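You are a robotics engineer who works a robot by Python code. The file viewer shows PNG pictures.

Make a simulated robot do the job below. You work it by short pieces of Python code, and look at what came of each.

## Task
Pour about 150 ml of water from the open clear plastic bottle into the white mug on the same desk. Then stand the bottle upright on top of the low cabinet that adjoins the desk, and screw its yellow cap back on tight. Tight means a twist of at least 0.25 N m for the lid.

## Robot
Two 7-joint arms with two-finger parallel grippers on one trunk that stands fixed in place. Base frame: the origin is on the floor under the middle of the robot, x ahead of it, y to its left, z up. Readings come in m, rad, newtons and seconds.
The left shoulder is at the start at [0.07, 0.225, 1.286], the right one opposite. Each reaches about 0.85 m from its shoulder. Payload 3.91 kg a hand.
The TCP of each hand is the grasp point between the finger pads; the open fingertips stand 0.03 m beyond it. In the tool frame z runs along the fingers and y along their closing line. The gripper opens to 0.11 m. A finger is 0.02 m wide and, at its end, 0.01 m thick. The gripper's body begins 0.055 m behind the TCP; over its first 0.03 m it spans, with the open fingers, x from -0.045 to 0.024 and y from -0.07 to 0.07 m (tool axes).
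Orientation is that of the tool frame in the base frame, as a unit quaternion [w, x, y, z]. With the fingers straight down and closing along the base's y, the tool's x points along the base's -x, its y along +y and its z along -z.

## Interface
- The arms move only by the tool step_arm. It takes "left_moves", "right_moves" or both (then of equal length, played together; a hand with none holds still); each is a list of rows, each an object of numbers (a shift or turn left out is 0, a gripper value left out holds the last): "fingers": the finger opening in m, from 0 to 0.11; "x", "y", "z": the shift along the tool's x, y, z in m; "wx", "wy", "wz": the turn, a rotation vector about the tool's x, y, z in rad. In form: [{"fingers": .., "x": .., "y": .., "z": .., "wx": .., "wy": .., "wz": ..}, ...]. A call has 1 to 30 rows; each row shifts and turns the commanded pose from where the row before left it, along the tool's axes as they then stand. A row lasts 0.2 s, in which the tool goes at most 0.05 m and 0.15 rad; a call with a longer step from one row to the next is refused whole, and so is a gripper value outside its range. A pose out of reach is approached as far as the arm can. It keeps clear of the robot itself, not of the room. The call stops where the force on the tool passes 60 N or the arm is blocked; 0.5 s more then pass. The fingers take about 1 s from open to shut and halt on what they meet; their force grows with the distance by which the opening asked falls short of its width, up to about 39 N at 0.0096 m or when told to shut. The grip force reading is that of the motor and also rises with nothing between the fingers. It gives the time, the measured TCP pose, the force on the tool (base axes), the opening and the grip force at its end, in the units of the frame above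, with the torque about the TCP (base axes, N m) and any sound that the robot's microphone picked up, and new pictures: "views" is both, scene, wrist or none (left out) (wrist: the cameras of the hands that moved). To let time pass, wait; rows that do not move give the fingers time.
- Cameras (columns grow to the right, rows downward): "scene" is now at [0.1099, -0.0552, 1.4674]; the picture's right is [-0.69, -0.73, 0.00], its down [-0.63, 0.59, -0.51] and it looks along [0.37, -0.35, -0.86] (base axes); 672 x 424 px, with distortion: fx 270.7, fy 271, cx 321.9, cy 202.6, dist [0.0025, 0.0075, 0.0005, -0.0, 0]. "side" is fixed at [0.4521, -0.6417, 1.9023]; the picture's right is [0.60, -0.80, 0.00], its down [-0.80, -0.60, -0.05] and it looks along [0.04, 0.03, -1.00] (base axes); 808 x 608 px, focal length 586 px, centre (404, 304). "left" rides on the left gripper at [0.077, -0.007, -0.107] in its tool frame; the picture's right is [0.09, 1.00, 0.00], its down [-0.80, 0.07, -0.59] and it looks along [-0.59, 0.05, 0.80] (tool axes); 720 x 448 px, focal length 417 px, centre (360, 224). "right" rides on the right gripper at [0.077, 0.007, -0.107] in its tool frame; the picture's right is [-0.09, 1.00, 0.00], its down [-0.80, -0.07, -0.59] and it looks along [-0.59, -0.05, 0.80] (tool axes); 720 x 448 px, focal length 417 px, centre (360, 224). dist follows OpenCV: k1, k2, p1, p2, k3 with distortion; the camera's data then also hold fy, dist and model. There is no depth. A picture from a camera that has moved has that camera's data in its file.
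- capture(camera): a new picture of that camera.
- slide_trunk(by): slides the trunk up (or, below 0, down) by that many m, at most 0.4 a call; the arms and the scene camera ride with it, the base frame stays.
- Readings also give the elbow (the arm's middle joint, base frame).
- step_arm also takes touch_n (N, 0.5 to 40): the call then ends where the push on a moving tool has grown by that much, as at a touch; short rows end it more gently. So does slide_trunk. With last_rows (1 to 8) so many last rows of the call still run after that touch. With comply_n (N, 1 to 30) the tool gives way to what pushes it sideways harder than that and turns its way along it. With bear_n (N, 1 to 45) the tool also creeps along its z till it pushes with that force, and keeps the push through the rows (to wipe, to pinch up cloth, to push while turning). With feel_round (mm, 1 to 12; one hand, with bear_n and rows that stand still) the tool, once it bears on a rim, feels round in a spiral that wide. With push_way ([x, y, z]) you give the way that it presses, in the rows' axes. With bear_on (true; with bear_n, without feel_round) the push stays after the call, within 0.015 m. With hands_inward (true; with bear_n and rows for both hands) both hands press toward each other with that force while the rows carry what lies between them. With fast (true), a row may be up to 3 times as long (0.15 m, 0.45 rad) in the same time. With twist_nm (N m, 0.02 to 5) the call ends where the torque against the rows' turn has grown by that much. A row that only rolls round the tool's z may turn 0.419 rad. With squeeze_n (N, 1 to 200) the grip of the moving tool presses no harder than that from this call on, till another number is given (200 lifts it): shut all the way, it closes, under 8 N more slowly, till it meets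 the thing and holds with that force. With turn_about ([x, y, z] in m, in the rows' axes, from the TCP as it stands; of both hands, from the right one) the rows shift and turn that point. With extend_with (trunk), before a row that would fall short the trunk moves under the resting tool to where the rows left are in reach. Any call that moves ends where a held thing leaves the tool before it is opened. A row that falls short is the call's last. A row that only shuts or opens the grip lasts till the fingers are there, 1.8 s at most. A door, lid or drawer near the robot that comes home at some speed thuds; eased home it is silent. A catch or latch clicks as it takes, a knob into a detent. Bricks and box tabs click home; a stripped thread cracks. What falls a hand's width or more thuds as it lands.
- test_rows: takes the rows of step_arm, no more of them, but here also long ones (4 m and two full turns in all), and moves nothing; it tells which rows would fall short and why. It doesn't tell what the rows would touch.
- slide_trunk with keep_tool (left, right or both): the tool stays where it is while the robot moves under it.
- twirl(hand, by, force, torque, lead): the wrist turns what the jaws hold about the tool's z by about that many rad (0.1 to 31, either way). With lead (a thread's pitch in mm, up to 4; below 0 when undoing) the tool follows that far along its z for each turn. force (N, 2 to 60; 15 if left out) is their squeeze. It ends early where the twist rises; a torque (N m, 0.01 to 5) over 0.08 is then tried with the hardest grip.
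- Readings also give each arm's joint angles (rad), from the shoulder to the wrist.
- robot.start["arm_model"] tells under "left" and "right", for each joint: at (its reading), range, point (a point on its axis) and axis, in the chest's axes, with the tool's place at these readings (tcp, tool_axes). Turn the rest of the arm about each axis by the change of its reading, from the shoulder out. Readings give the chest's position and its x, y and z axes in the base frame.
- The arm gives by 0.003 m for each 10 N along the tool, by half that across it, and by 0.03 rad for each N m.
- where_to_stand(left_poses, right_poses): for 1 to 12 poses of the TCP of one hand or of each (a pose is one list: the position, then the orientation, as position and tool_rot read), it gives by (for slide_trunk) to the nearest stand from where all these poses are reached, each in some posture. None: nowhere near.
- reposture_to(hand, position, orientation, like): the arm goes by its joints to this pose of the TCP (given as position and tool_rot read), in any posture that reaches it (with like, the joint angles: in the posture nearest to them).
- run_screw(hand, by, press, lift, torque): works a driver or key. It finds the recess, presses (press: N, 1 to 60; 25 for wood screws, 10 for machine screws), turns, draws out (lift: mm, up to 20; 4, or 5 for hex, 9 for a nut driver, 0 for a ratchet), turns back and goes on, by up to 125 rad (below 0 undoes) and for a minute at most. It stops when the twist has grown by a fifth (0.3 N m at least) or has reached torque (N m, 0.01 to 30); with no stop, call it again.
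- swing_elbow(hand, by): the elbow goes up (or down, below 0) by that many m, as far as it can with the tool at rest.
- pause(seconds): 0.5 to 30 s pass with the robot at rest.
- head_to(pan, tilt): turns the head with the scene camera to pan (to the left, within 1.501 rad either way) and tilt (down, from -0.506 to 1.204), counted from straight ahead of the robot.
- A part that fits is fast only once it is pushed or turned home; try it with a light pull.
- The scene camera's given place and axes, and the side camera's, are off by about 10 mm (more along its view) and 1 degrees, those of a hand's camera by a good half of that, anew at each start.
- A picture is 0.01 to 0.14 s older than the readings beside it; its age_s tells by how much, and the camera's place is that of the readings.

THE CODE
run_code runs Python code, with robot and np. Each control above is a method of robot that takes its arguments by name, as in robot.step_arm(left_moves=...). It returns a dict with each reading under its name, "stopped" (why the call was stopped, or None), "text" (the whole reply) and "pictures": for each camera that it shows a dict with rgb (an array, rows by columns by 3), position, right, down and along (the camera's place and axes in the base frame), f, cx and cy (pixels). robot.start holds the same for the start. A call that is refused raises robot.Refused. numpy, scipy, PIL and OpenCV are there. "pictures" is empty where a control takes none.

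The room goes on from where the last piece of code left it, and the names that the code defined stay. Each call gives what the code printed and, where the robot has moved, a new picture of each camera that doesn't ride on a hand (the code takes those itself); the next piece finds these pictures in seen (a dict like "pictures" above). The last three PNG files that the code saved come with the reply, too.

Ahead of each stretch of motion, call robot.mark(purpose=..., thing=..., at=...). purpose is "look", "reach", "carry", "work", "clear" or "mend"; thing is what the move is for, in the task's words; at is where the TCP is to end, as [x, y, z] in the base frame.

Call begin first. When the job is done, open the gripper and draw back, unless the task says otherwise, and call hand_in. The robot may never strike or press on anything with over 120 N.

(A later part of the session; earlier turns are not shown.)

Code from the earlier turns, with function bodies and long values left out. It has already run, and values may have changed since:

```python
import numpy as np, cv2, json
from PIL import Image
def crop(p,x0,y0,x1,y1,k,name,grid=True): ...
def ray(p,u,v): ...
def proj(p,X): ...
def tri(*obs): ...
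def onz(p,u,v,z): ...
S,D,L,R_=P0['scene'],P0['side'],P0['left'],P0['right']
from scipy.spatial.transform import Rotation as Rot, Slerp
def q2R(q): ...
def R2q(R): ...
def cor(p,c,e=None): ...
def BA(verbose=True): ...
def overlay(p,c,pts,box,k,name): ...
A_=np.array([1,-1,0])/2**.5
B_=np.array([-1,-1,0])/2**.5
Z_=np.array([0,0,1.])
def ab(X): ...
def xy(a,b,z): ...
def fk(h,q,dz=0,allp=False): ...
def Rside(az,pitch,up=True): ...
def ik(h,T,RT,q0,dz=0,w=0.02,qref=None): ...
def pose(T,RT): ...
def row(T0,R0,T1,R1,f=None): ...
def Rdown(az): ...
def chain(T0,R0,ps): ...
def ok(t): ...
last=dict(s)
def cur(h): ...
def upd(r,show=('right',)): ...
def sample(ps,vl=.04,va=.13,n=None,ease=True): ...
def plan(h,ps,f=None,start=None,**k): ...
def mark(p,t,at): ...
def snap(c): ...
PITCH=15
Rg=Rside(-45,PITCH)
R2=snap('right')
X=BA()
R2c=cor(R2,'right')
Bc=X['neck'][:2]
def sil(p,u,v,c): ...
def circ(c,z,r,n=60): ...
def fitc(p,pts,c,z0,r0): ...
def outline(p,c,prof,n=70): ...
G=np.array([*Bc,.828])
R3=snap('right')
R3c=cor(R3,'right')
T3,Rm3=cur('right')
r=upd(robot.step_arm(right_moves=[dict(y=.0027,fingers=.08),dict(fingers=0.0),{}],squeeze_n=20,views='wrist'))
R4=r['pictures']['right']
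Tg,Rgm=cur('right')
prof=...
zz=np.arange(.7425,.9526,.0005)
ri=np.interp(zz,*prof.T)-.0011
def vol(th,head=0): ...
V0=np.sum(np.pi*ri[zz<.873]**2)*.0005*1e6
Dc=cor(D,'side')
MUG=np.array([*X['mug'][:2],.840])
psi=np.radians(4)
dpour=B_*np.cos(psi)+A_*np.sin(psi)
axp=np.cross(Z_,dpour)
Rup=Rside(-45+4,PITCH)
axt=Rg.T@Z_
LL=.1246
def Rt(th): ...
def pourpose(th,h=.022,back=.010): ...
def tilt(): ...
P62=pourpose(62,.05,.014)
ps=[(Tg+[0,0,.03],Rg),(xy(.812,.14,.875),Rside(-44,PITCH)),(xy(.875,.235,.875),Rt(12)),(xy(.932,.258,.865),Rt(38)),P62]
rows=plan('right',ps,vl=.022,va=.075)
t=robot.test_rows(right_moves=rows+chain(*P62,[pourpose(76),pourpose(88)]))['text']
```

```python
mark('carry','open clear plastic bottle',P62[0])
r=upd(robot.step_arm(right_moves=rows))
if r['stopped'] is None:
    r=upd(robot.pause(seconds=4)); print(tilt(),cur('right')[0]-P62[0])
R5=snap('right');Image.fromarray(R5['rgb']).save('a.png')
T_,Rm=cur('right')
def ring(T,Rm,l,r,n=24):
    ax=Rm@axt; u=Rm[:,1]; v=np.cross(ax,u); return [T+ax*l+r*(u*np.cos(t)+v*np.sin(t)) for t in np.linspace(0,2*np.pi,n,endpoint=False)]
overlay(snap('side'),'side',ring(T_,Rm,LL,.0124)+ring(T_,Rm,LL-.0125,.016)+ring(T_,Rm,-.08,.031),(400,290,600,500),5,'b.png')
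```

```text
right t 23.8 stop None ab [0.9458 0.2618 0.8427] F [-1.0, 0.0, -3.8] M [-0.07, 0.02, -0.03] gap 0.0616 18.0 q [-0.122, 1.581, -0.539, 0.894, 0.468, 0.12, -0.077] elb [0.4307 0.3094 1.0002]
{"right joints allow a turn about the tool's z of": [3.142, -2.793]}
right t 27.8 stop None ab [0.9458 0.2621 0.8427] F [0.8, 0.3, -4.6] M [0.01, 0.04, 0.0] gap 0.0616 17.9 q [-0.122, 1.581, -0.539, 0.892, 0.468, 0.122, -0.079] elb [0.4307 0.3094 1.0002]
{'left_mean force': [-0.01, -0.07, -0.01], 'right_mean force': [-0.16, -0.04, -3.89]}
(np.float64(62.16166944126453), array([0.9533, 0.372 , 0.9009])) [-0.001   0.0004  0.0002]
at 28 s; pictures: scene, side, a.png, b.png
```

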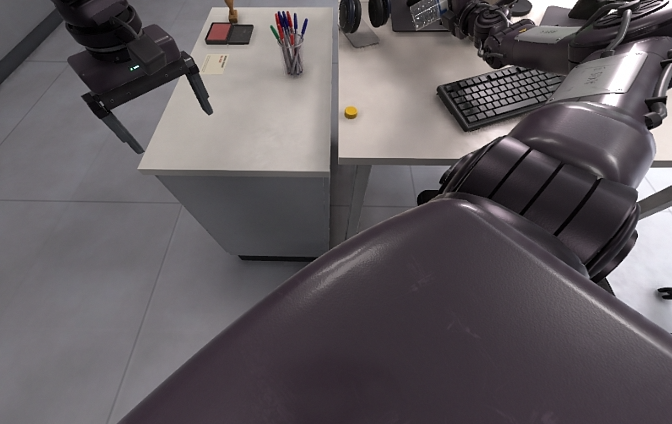

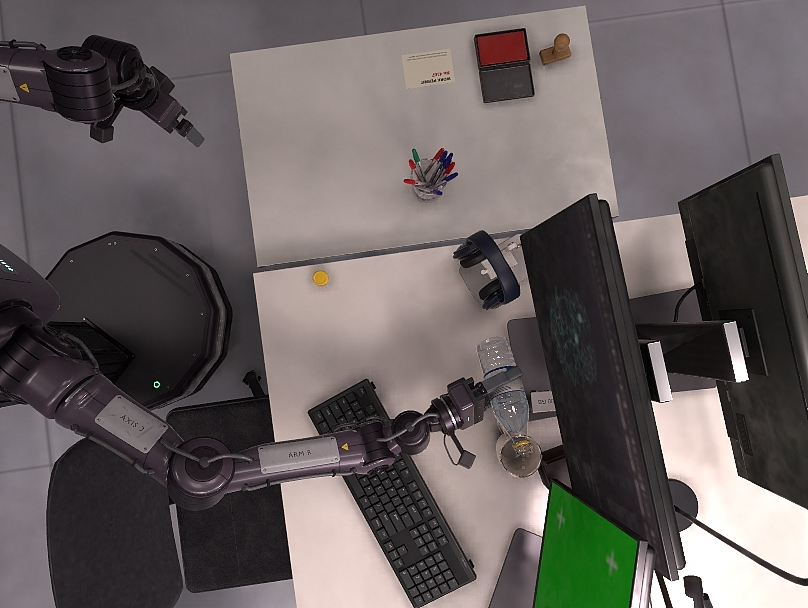

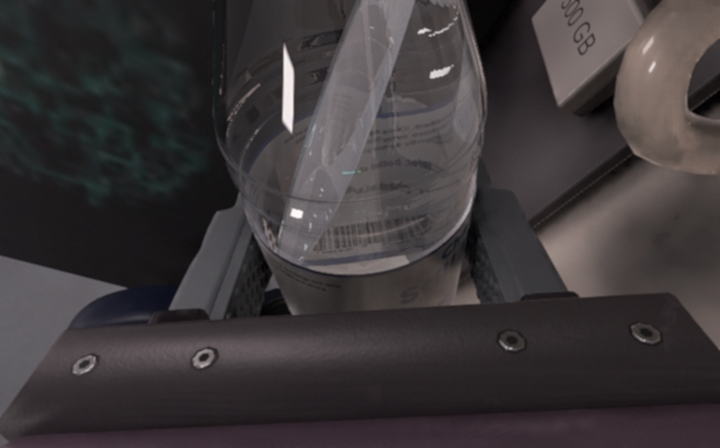

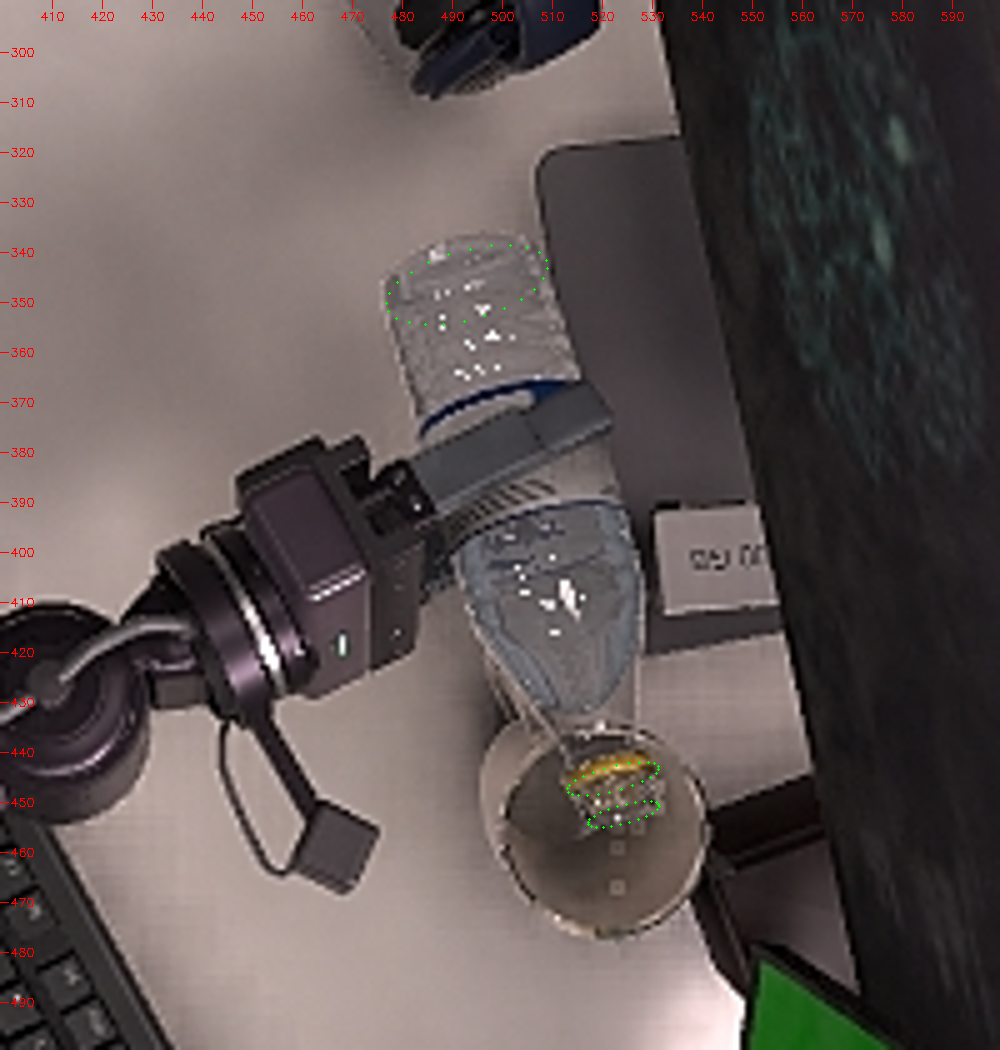

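```python
W0=3.89
def pp(th):
    k=np.clip((77-th)/15,0,1); return pourpose(th,.022+.028*k,.010+.004*k)
ths=[63.5,66,68.5,71,73,74.5,75.7,76.6,77.3]+list(np.arange(77.8,82.01,.35))
mark('work','water from the bottle into the white mug',pp(82)[0])
rows=chain(*P62,[pp(t) for t in ths]); TH=ths[-1]
r=upd(robot.step_arm(right_moves=rows,views='both'))
crop(r['pictures']['side'],460,360,570,490,7,'a.png')
for sec in(1,1,4):
    r=robot.pause(seconds=sec);upd(r,()); print(tilt(),r['right_mean force'],(W0+r['right_mean force'][2])/9.81*1000)
crop(snap('side'),460,360,570,490,7,'b.png')
R6=snap('right');Image.fromarray(R6['rgb']).save('c.png');ST6=cur('right')
```

```text
right t 32.4 stop None ab [0.946  0.2568 0.8572] F [-0.1, 0.3, -3.4] M [-0.03, -0.03, -0.02] gap 0.0616 18.1 q [-0.131, 1.545, -0.49, 0.869, 0.543, 0.143, 0.227] elb [0.433  0.3111 0.9885]
{"right joints allow a turn about the tool's z of": [6.283, -3.142]}
Traceback (most recent call last):
  File "code20", line 9, in <module>
    crop(r['pictures']['side'],460,360,570,490,7,'a.png')
         ~~~~~~~~~~~~~^^^^^^^^
KeyError: 'side'
at 33 s; pictures: scene, side
```

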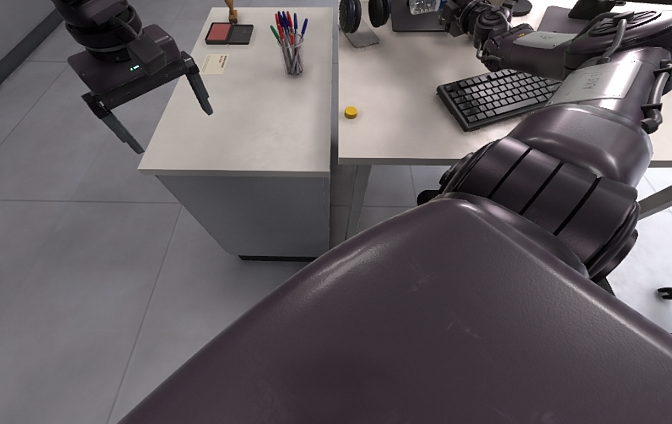

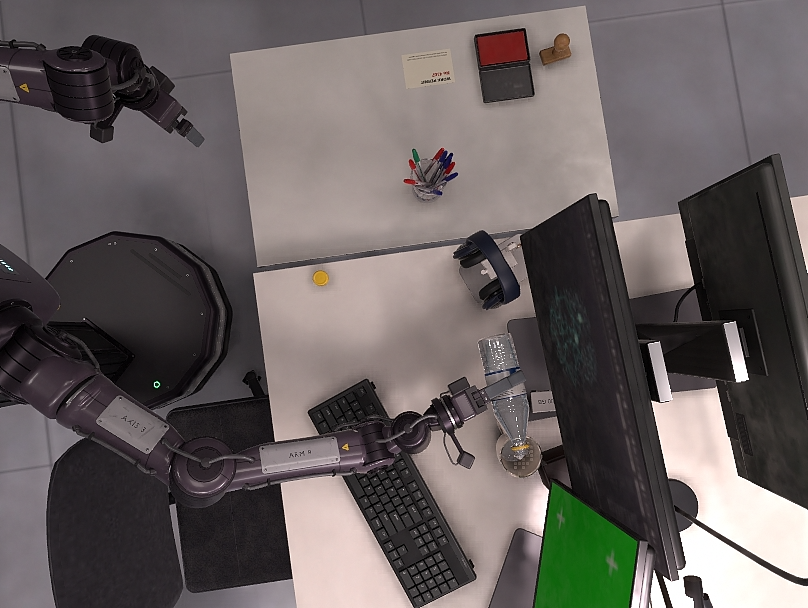

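```python
Da=seen['side']
for sec in(1,1,3):
    r=robot.pause(seconds=sec);last.update({k:v for k,v in r.items() if k!='pictures'}); print(r['time'],tilt(),r['right_mean force'],(W0+r['right_mean force'][2])/9.81*1000)
Db=snap('side');R6=snap('right');ST6=cur('right')
crop(Da,460,360,570,490,7,'a.png');crop(Db,460,360,570,490,7,'b.png');Image.fromarray(R6['rgb']).save('c.png')
```

```text
36.1 (np.float64(82.0538336600584), array([0.9545, 0.38  , 0.8744])) [0.09, 0.24, -3.49] 40.77471967380223
37.3 (np.float64(82.0538336600584), array([0.9545, 0.38  , 0.8744])) [-0.33, 0.13, -3.26] 64.22018348623857
40.5 (np.float64(82.0538336600584), array([0.9545, 0.38  , 0.8744])) [-0.02, 0.16, -3.27] 63.20081549439348
at 41 s; pictures: scene, side, a.png, b.png, c.png
```

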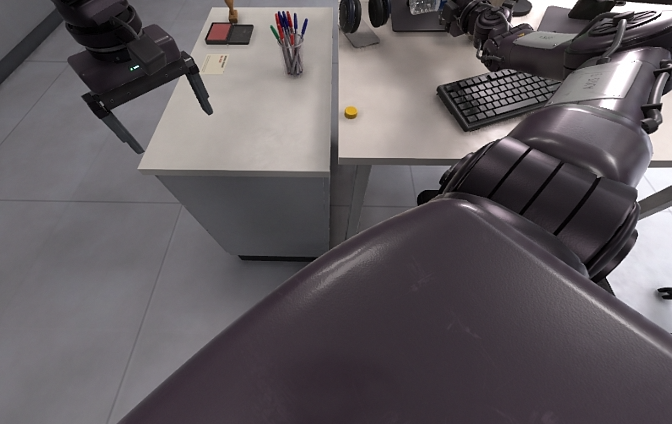

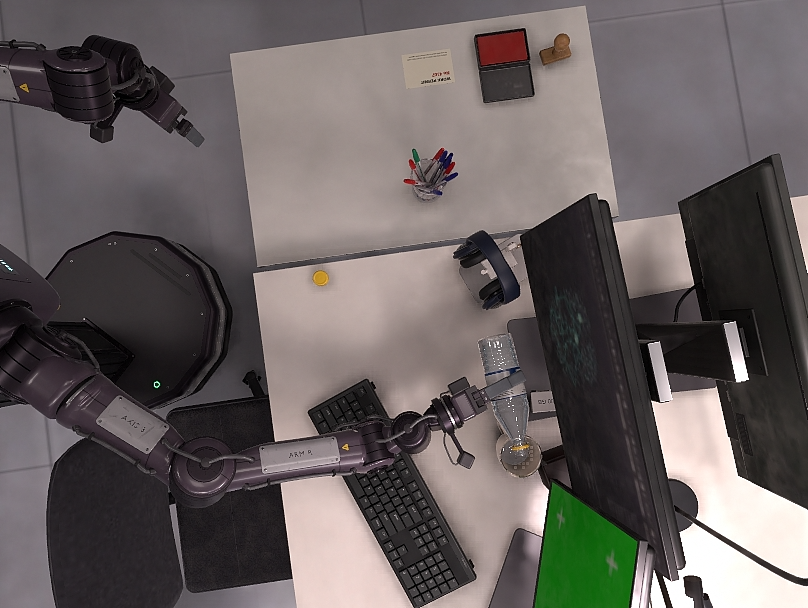

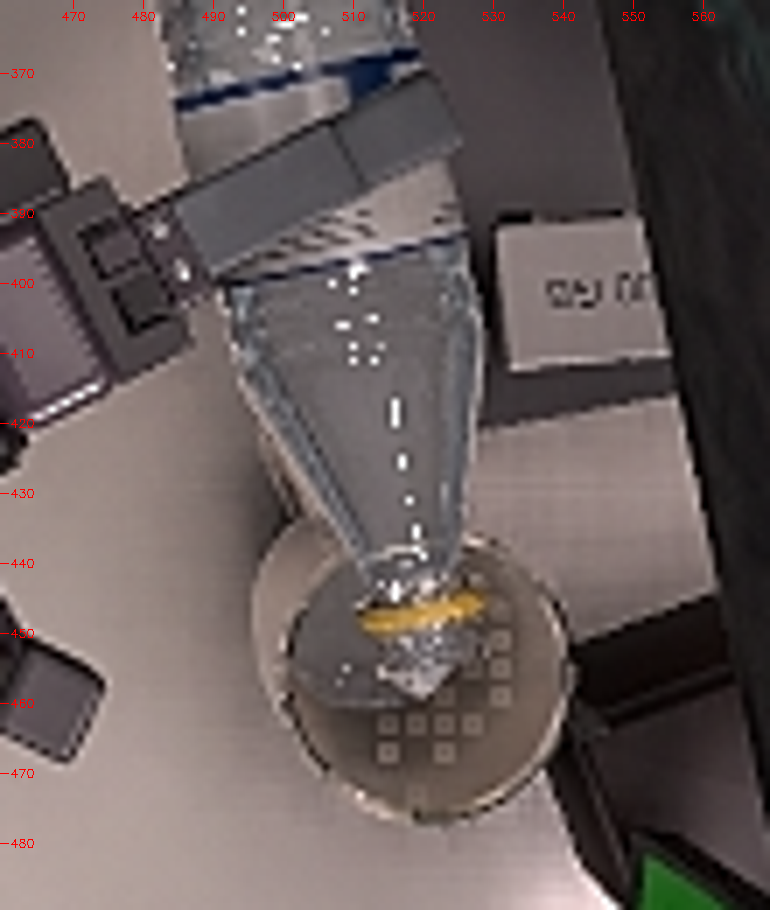

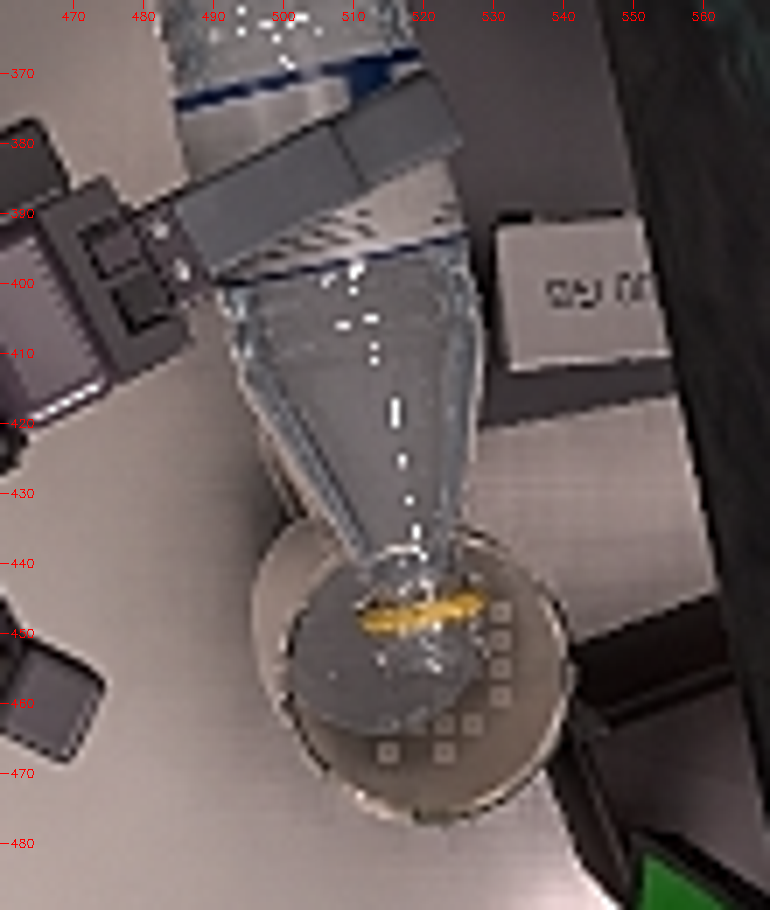

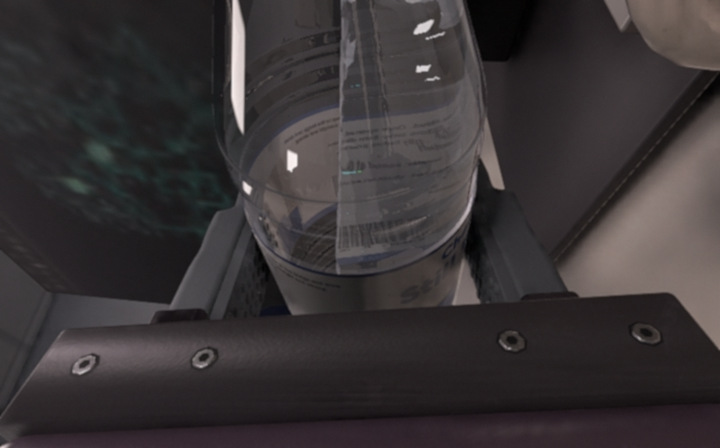

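```python
from scipy.optimize import brentq
def wall(p,st,u,v):
    o,d=ray(cor(p,'right'),u,v);T,Rm=st;ax=Rm@axt
    for t in np.arange(.03,.2,.0001):
        P=o+t*d; l=(P-T)@ax
        if np.linalg.norm(P-T-l*ax)<np.interp(l+.828,*prof.T)-.0011: return P
def level(p,st,px):
    T,Rm=st;ax=Rm@axt;th=np.degrees(np.arccos(ax[2]))
    lipz=(T+ax*LL)[2]-.011*np.sin(np.radians(th))
    for u,v in px:
        P=wall(p,st,u,v); print(round(th,2),'head',round(P[2]-lipz,4),'vol',round(vol(th,P[2]-lipz)))
level(R6,ST6,[(337,265),(338,180),(340,100),(341,10)])
level(R5,(T_,Rm),[(278,240),(312,120),(352,15)])
crop(R6,280,0,420,280,4,'a.png');crop(R5,250,0,440,280,4,'b.png')
```

```text
82.05 head 0.0026 vol 326
82.05 head 0.0027 vol 327
82.05 head 0.0026 vol 326
82.05 head 0.0026 vol 327
62.16 head -0.0194 vol 406
62.16 head -0.0167 vol 417
62.16 head -0.0174 vol 414
at 41 s; pictures: a.png, b.png
```

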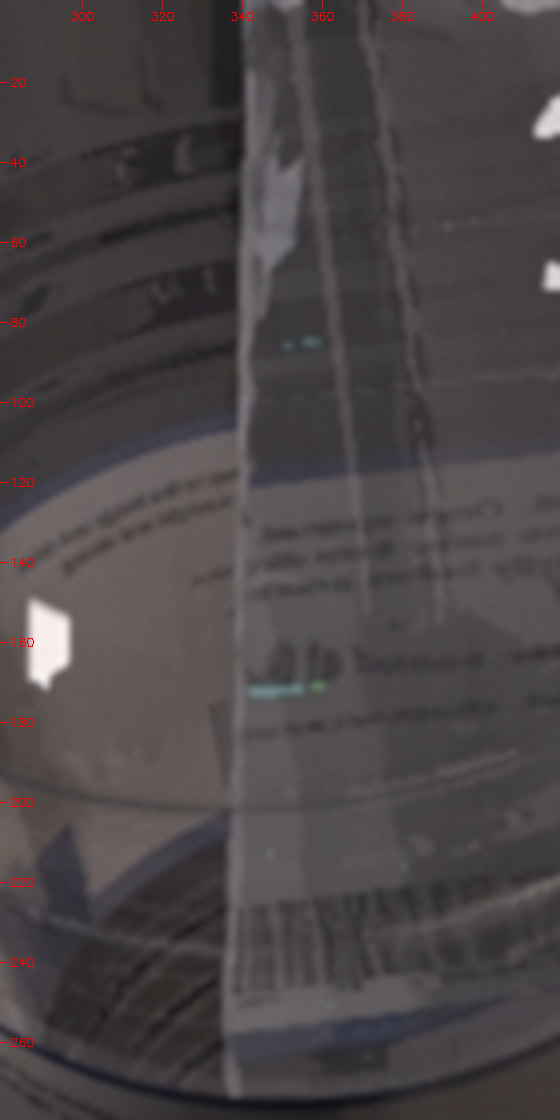

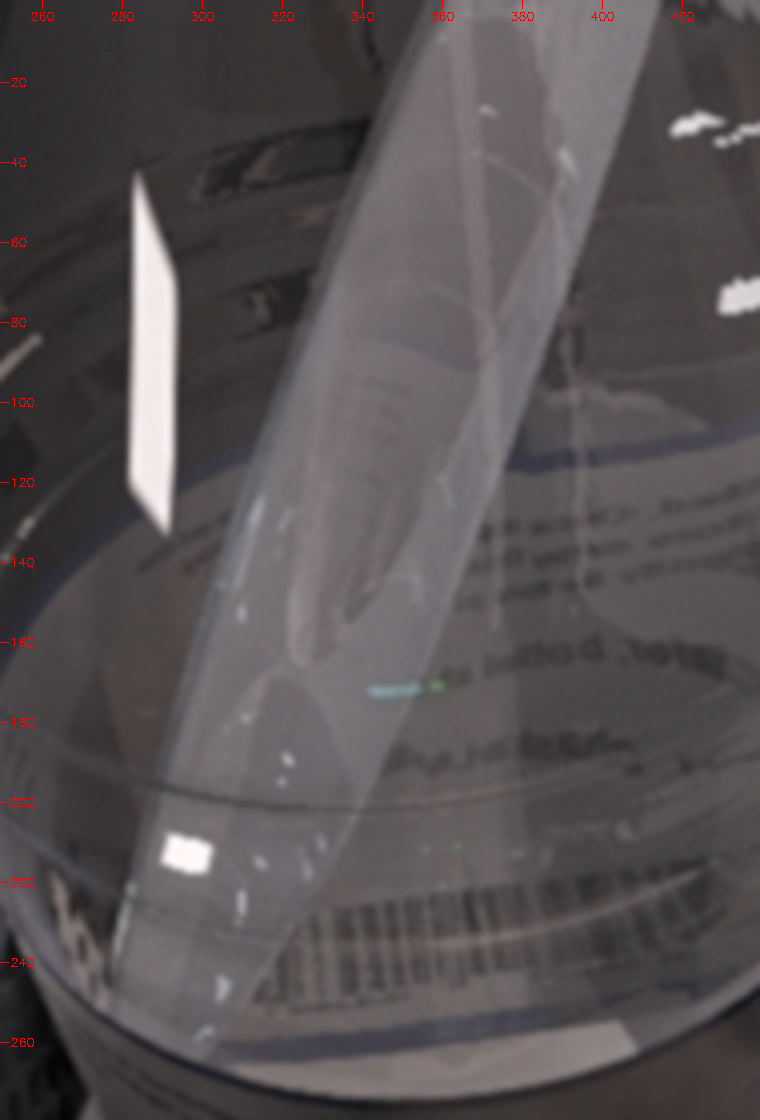

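```python
level(R5,(T_,Rm),[(303,260),(353,172),(412,5)])
print(TH,[ (t,round(V0-vol(t,.0026))) for t in(85.5,86,86.5)])
ths=list(np.linspace(TH,85.9,11)[1:])
mark('work','water from the bottle into the white mug',pp(85.9)[0])
r=upd(robot.step_arm(right_moves=chain(*pp(TH),[pp(t) for t in ths])));TH=ths[-1]
Da=snap('side')
for sec in(2,2,3):
    r=robot.pause(seconds=sec);last.update({k:v for k,v in r.items() if k!='pictures'}); print(r['time'],tilt(),r['right_mean force'],(W0+r['right_mean force'][2])/9.81*1000)
Db=snap('side');R7=snap('right');ST7=cur('right')
crop(Da,460,400,570,490,7,'a.png');crop(Db,460,400,570,490,7,'b.png');crop(R7,280,0,440,280,4,'c.png')
```

```text
62.16 head -0.026 vol 375
62.16 head -0.0264 vol 374
62.16 head -0.0265 vol 373
81.99999999999993 [(85.5, 131), (86, 143), (86.5, 154)]
right t 43.7 stop None ab [0.9468 0.2574 0.8673] F [-0.9, -0.5, -3.3] M [-0.01, 0.0, 0.02] gap 0.0616 17.7 q [-0.147, 1.566, -0.494, 0.876, 0.56, 0.126, 0.318] elb [0.4301 0.3115 0.9966]
{"right joints allow a turn about the tool's z of": [6.283, -3.316]}
46.2 (np.float64(85.87103546519901), array([0.9549, 0.3812, 0.876 ])) [0.08, 0.18, -2.86] 104.9949031600408
48.3 (np.float64(85.87103546519901), array([0.9549, 0.3812, 0.8761])) [0.03, 0.1, -2.6] 131.49847094801223
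51.5 (np.float64(85.87103546519901), array([0.9549, 0.3812, 0.8761])) [0.0, 0.2, -2.8] 111.11111111111113
at 52 s; pictures: scene, side, a.png, b.png, c.png
```

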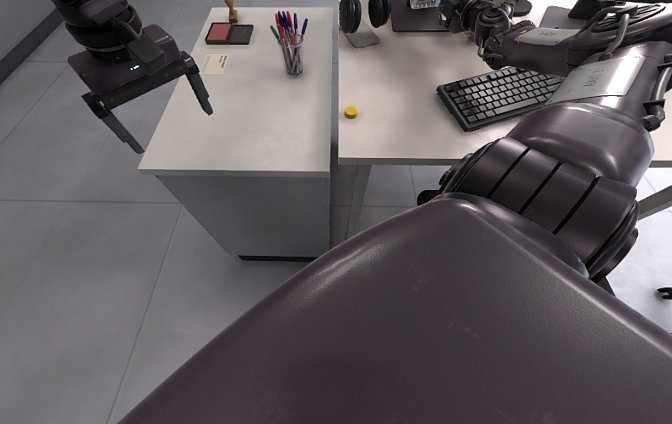

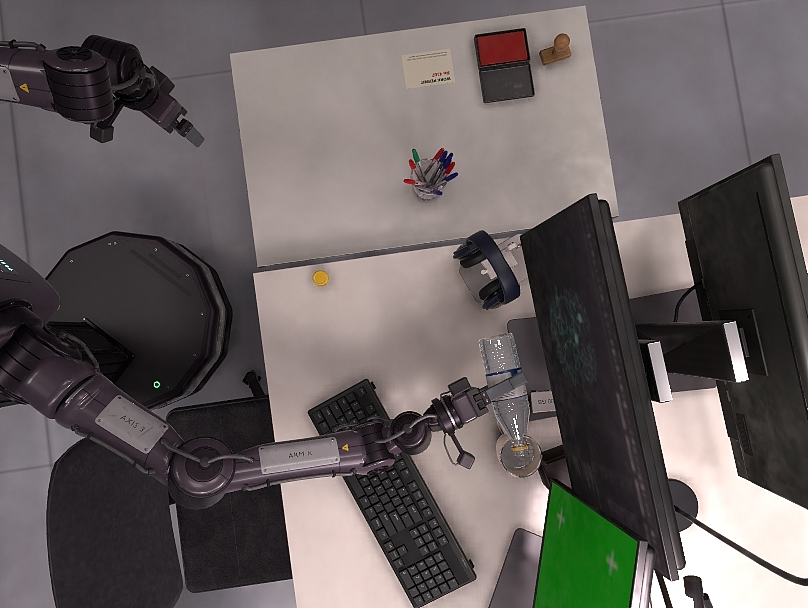

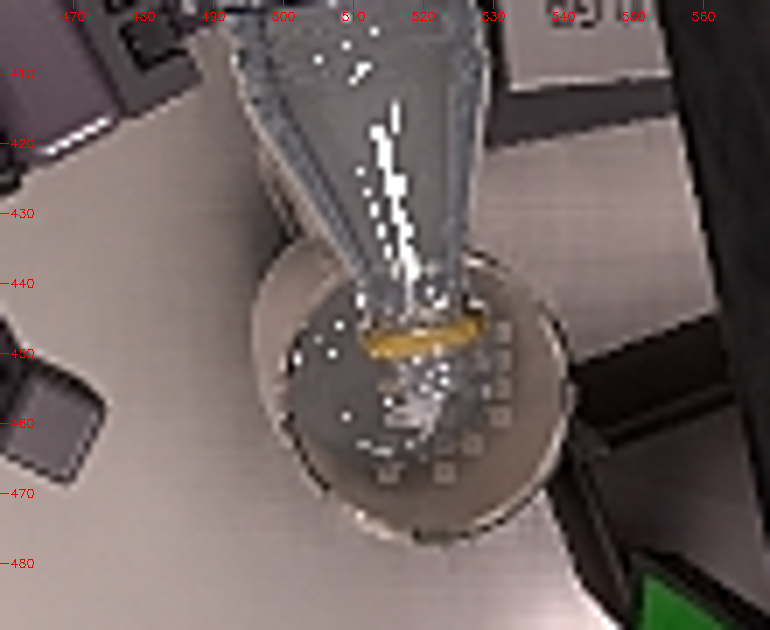

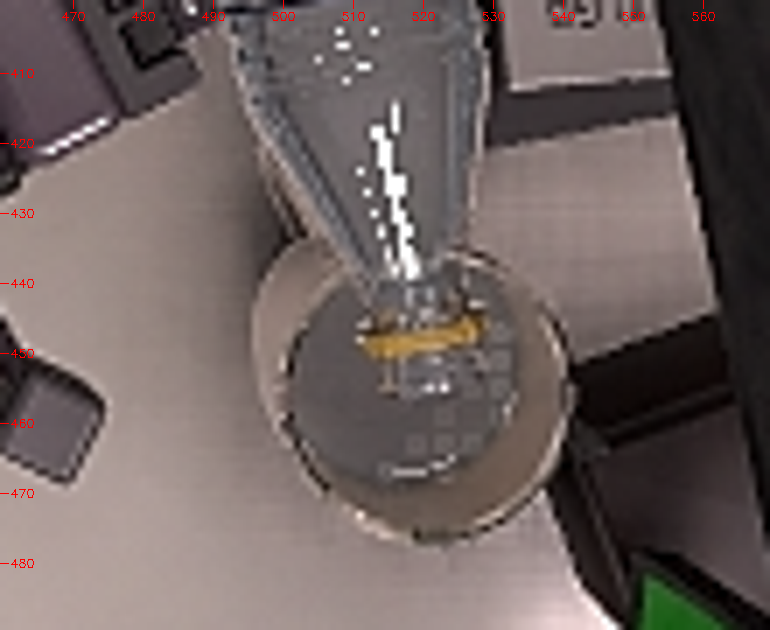

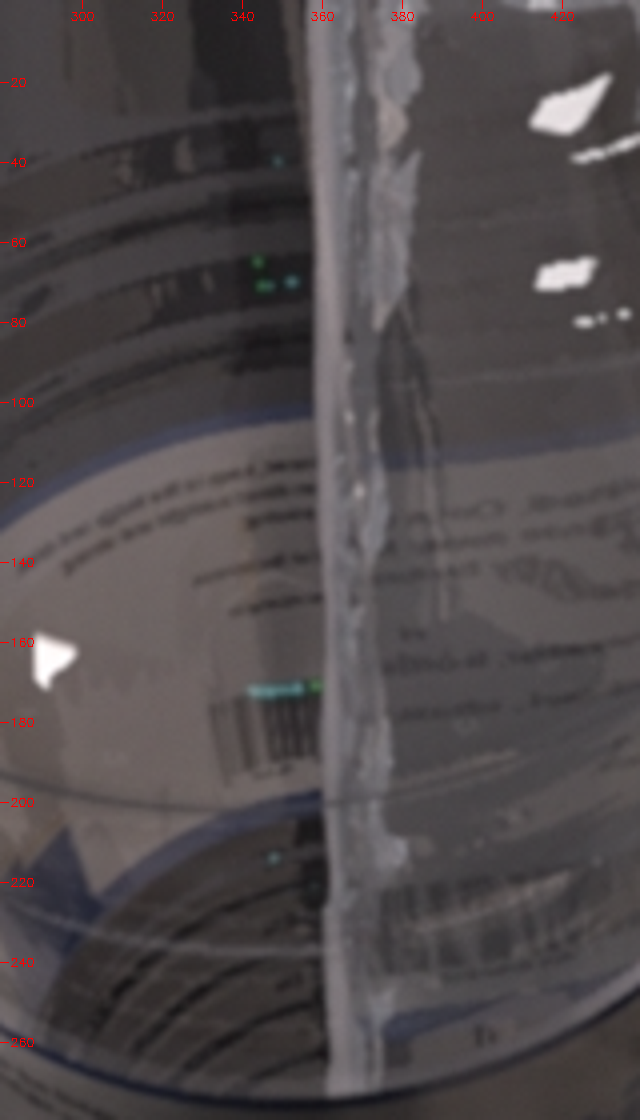

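```python
level(R7,ST7,[(374.5,268),(374,180),(373.5,100),(373,10)])
level(R6,ST6,[(339,268),(341,180),(342,100)])
print(cor(R7,'right')['position'][2],cor(R6,'right')['position'][2])
r=robot.pause(seconds=6);last.update({k:v for k,v in r.items() if k!='pictures'}); print(r['time'],r['right_mean force'],r['left_mean force'],(W0+r['right_mean force'][2])/9.81*1000)
R8=snap('right');crop(R8,280,0,440,280,4,'c.png')
mp=np.array([(.741,.027),(.75,.032),(.76,.0345),(.78,.0365),(.80,.037),(.82,.0375),(.84,.0385)])
overlay(R2,'right',outline(R2c,MUG[:2],mp,25)+circ(MUG[:2],.84,.0385,30)+circ(MUG[:2],.741,.027,30),(620,40,720,175),8,'a.png')
overlay(snap('side'),'side',circ(MUG[:2],.79,.033,30),(480,420,560,490),10,'b.png')
```

```text
85.87 head -0.001 vol 205
85.87 head -0.0006 vol 209
85.87 head -0.0005 vol 210
85.87 head -0.0005 vol 210
82.05 head 0.0021 vol 322
82.05 head 0.0021 vol 322
82.05 head 0.0022 vol 323
0.8675131752147786 0.8658287965524839
60.5 [-0.11, 0.0, -2.51] [0.13, -0.03, 0.01] 140.67278287461775
at 61 s; pictures: scene, side, c.png, a.png, b.png
```

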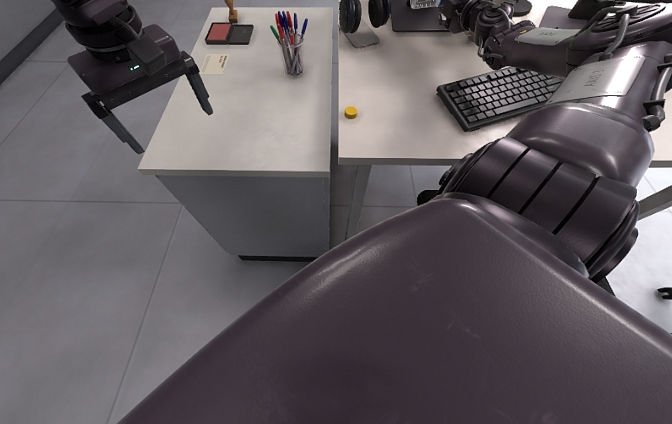

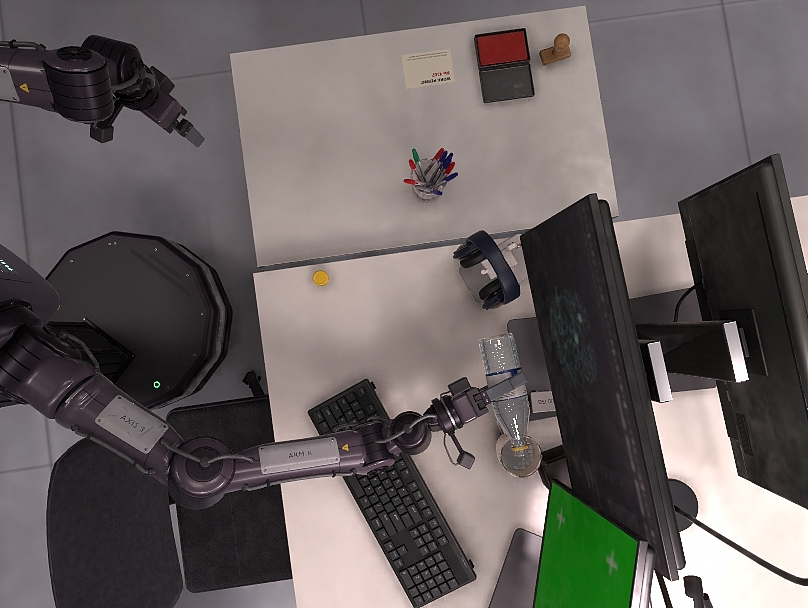

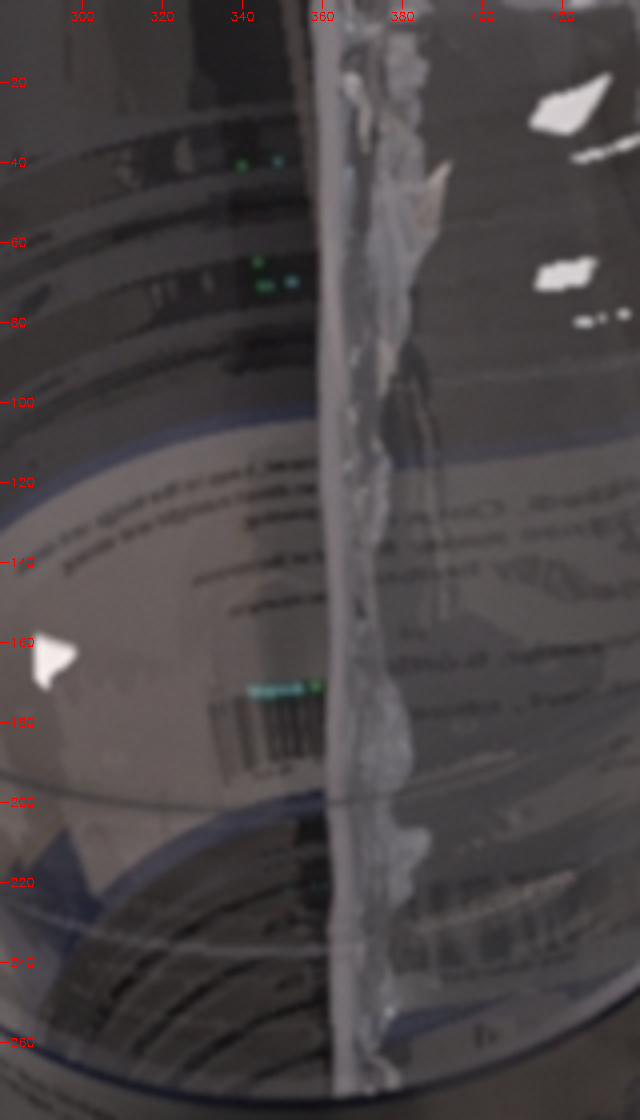

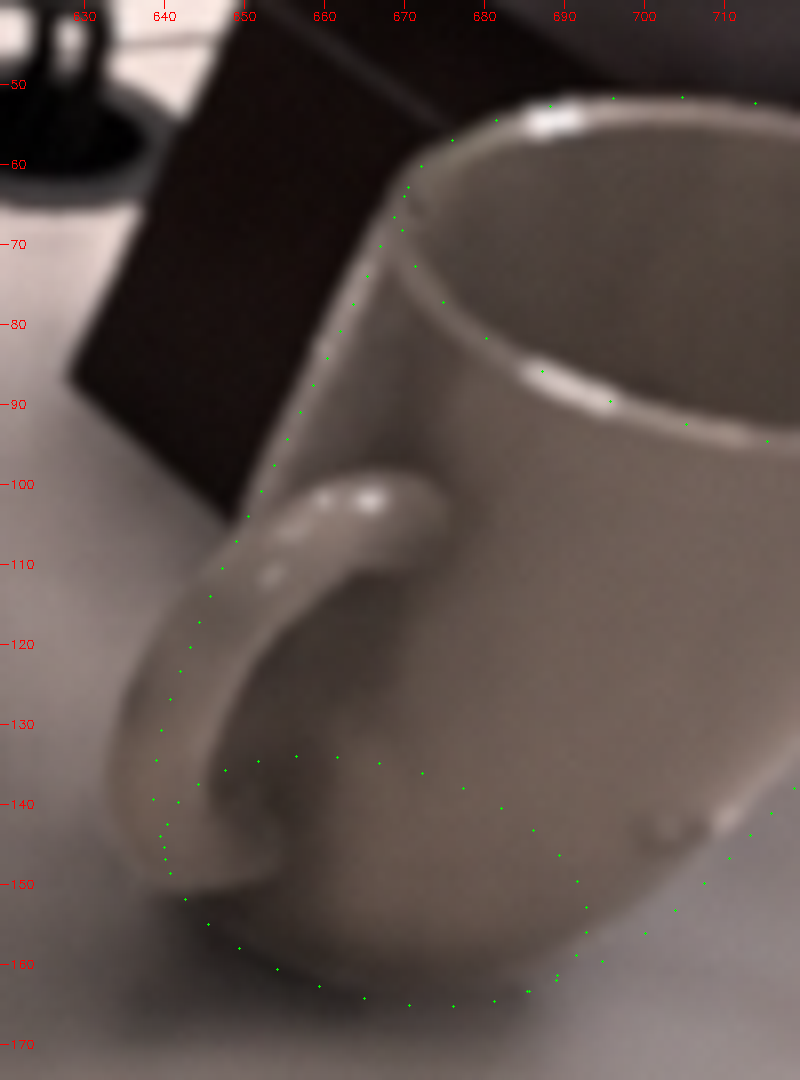

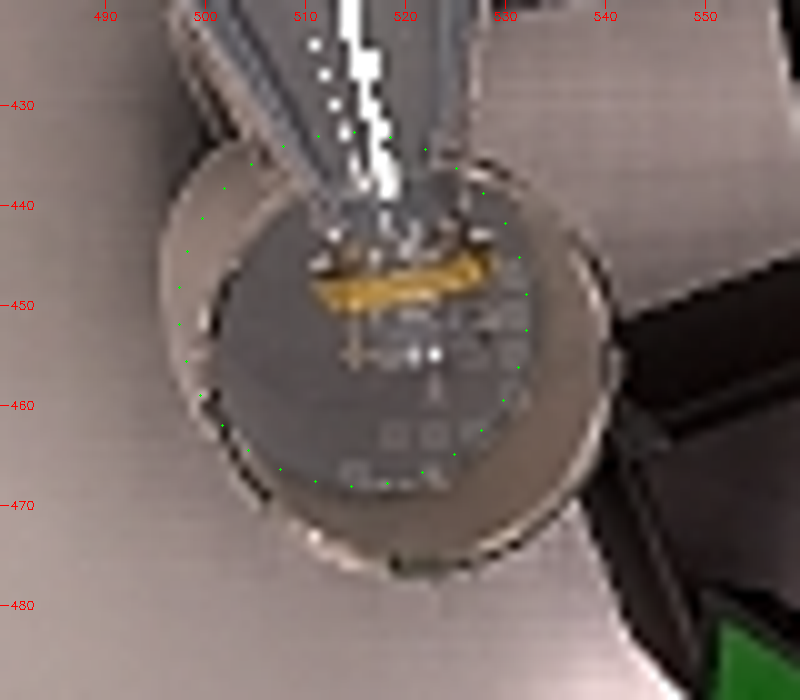

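```python
level(R8,ST7,[(363,268),(362,180),(360,100),(359,10)])
ths=[86.2,86.5]
mark('work','water from the bottle into the white mug',pp(86.5)[0])
r=upd(robot.step_arm(right_moves=chain(*pp(TH),[pp(t) for t in ths])+[{}]*10));TH=ths[-1]
R9=snap('right');ST9=cur('right');print(tilt())
def edge(p,v):
    g=p['rgb'][v-6:v+7,340:400].astype(float).mean((0,2)); d=np.diff(g); i=np.argmax(d>d.max()*.6); i+=np.argmax(d[i:i+3]); return 340+i+.5
for p,st in((R8,ST7),(R9,ST9)):
    px=[(edge(p,v)+1,v) for v in(60,85,250)];print(px);level(p,st,px)
crop(R9,280,0,440,280,4,'c.png')
```

```text
85.87 head 0.0017 vol 234
85.87 head 0.0016 vol 233
85.87 head 0.0017 vol 234
85.87 head 0.0016 vol 232
right t 63.0 stop None ab [0.9475 0.2572 0.8693] F [0.1, -0.3, -3.9] M [0.01, 0.02, 0.03] gap 0.0615 18.4 q [-0.14, 1.562, -0.487, 0.873, 0.552, 0.134, 0.318] elb [0.4301 0.3115 0.9966]
{'left_mean force': [0.12, 0.11, -0.15], 'right_mean force': [0.08, 0.01, -2.5], "right joints allow a turn about the tool's z of": [6.283, -3.316]}
(np.float64(86.30694896402711), array([0.9559, 0.3812, 0.8773]))
[(np.float64(360.5), 60), (np.float64(360.5), 85), (np.float64(363.5), 250)]
85.87 head 0.0015 vol 231
85.87 head 0.0016 vol 232
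85.87 head 0.0015 vol 232
[(np.float64(358.5), 60), (np.float64(360.5), 85), (np.float64(365.5), 250)]
86.31 head 0.0019 vol 226
86.31 head 0.0017 vol 224
86.31 head 0.0016 vol 223
at 63 s; pictures: scene, side, c.png
```

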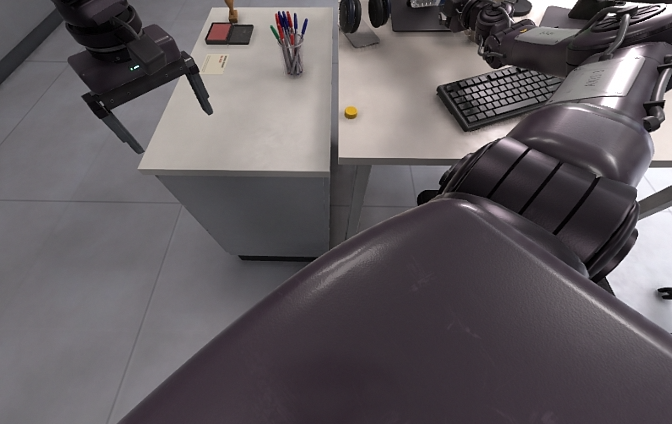

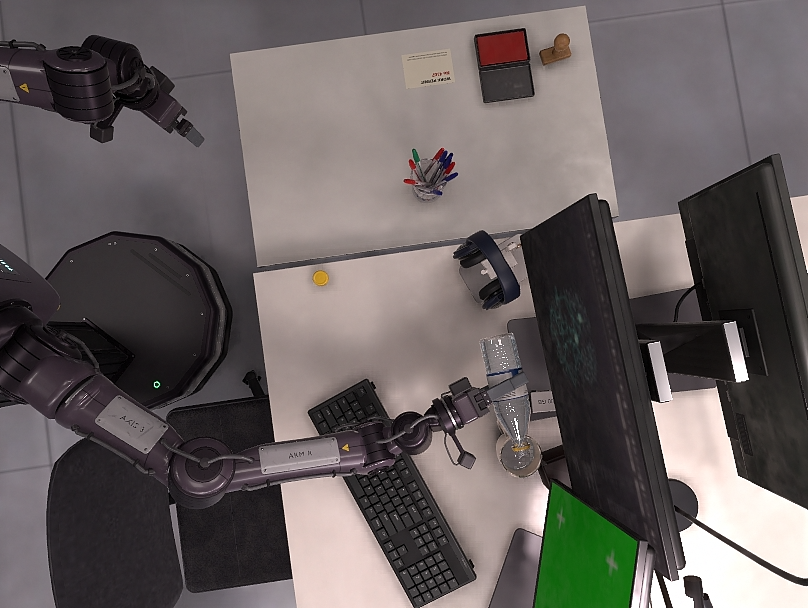

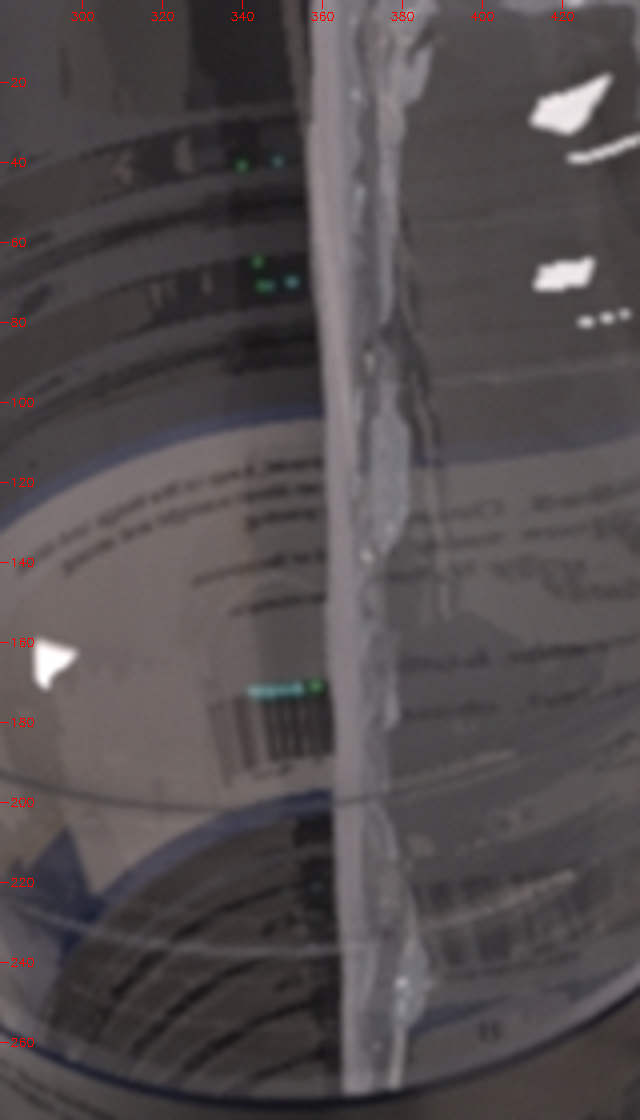

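```python
CB=xy(.595,-.16,0)[:2]; Rc=Rside(-14,PITCH); C=np.array([*CB,.780])
back=[pp(t) for t in(85.5,83.5,80.5,77,73,68.5,62)]
rows_b=chain(*pp(TH),back)
ps=[(xy(.932,.255,.865),Rt(38)),(xy(.87,.225,.875),Rt(12)),(xy(.78,.12,.88),Rside(-38,PITCH)),(xy(.68,-.03,.878),Rside(-24,PITCH)),(xy(.608,-.14,.85),Rside(-15,PITCH)),(C+[0,0,.012],Rc)]
rows=plan('right',[pp(77),pp(62)]+ps,start=pp(TH),vl=.03,va=.105)
print(len(rows),robot.test_rows(right_moves=rows[:30])['text'])
print(robot.test_rows(right_moves=chain(*pp(TH),[pp(62)]+ps+[(C-[0,0,.006],Rc),(C-Rc[:,2]*.07,Rc)]))['text'])
print(np.round([[r[k] for k in('x','y','z','wx','wy','wz')] for r in rows],3))
```

```text
32 every row is in reach
every row is in reach
[[-0.     0.007  0.    -0.011 -0.    -0.04 ]
 [-0.001  0.011  0.    -0.02  -0.    -0.074]
 [ 0.     0.005  0.    -0.027 -0.    -0.099]
 [ 0.002  0.002 -0.    -0.027  0.    -0.099]
 [ 0.001  0.001 -0.001 -0.027 -0.    -0.099]
 [ 0.001 -0.002 -0.002 -0.027  0.    -0.099]
 [ 0.001 -0.006 -0.003 -0.027 -0.    -0.099]
 [ 0.002 -0.007 -0.005 -0.027 -0.    -0.099]
 [ 0.    -0.006 -0.005 -0.027 -0.    -0.099]
 [-0.002 -0.005 -0.008 -0.027  0.    -0.099]
 [-0.004 -0.006 -0.013 -0.027 -0.    -0.099]
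 [-0.006 -0.008 -0.015 -0.027 -0.    -0.099]
 [-0.006 -0.011 -0.015 -0.027  0.    -0.099]
 [-0.007 -0.018 -0.015 -0.014 -0.001 -0.08 ]
 [-0.007 -0.023 -0.017 -0.001 -0.001 -0.049]
 [-0.006 -0.024 -0.016 -0.001 -0.001 -0.043]
 [-0.006 -0.024 -0.016 -0.001 -0.001 -0.041]
 [-0.005 -0.025 -0.015 -0.001 -0.001 -0.043]
 [-0.004 -0.025 -0.015  0.03  -0.    -0.018]
 [-0.004 -0.026 -0.013  0.038  0.    -0.01 ]
 [-0.003 -0.027 -0.011  0.038 -0.    -0.01 ]
 [-0.003 -0.028 -0.009  0.038 -0.    -0.01 ]
 [-0.003 -0.028 -0.008  0.038  0.    -0.01 ]
 [-0.002 -0.028 -0.007  0.039  0.    -0.01 ]
 [-0.003 -0.029 -0.006  0.034 -0.    -0.009]
 [-0.004 -0.029 -0.005  0.03  -0.    -0.008]
 [-0.006 -0.029 -0.003  0.029 -0.    -0.008]
 [-0.008 -0.028 -0.002  0.032 -0.    -0.009]
 [-0.012 -0.026  0.001  0.041  0.    -0.011]
 [-0.024 -0.015  0.006  0.009  0.    -0.002]
 [-0.02  -0.006  0.005  0.005 -0.    -0.001]
 [-0.011 -0.002  0.003  0.003 -0.    -0.001]]
at 66 s; pictures: scene, side
```

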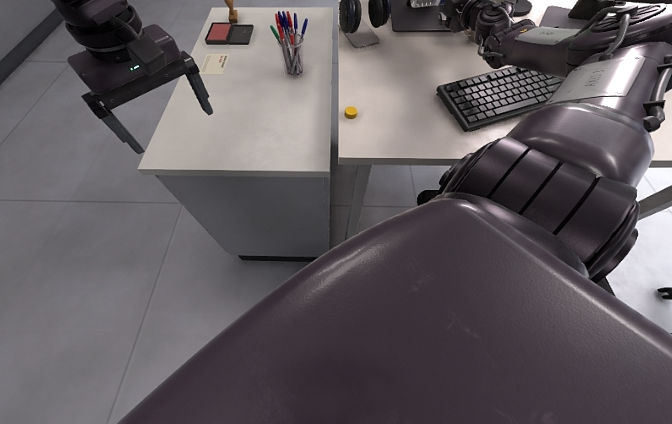

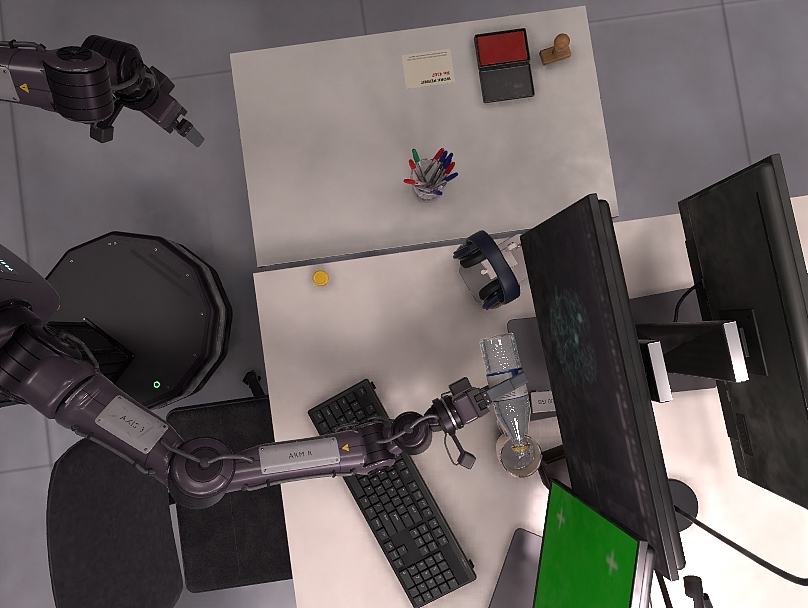

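```python
mark('work','water from the bottle into the white mug',pp(62)[0])
r=upd(robot.step_arm(right_moves=rows_b))
mark('carry','open clear plastic bottle',C)
seq=sample([pp(62)]+ps,vl=.03,va=.105); rows=chain(*pp(62),seq)
k=len(rows)-8
r=upd(robot.step_arm(right_moves=rows[:k]))
if r['stopped'] is None and r['right_elbow'][2]>.92:
    r=upd(robot.step_arm(right_moves=rows[k:],views='wrist'))
    Image.fromarray(r['pictures']['right']['rgb']).save('a.png')
    print(tilt(),cur('right')[0]-seq[-1][0],Rot.from_matrix(cur('right')[1]@Rc.T).as_rotvec())
crop(snap('side'),440,380,580,500,7,'b.png')
```

```text
right t 68.3 stop None ab [0.948  0.2623 0.8423] F [0.2, 1.2, -3.2] M [-0.08, -0.01, 0.01] gap 0.0615 17.9 q [-0.11, 1.574, -0.532, 0.885, 0.452, 0.133, -0.096] elb [0.433  0.312  0.9981]
{"right joints allow a turn about the tool's z of": [3.142, -2.793]}
right t 73.6 stop None ab [ 0.6864 -0.0207  0.8772] F [0.1, 0.2, -2.4] M [-0.02, 0.01, -0.04] gap 0.0612 17.9 q [-0.077, 2.279, -0.585, 2.267, 0.241, -0.876, -0.901] elb [0.3946 0.256  1.1975]
{"right joints allow a turn about the tool's z of": [4.363, -2.269]}
right t 75.7 stop None ab [ 0.5967 -0.1602  0.7916] F [0.6, -0.2, -2.7] M [0.03, 0.01, -0.02] gap 0.0612 17.1 q [-0.867, 2.428, 0.012, 2.217, 0.532, -1.218, -1.028] elb [0.4805 0.1153 1.1434]
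{"right joints allow a turn about the tool's z of": [4.712, -2.269]}
(np.float64(0.14866992396280448), array([ 0.5966, -0.1599,  0.9162])) [ 0.0013 -0.001  -0.0004] [ 0.0017 -0.002  -0.0018]
at 76 s; pictures: scene, side, a.png, b.png
```

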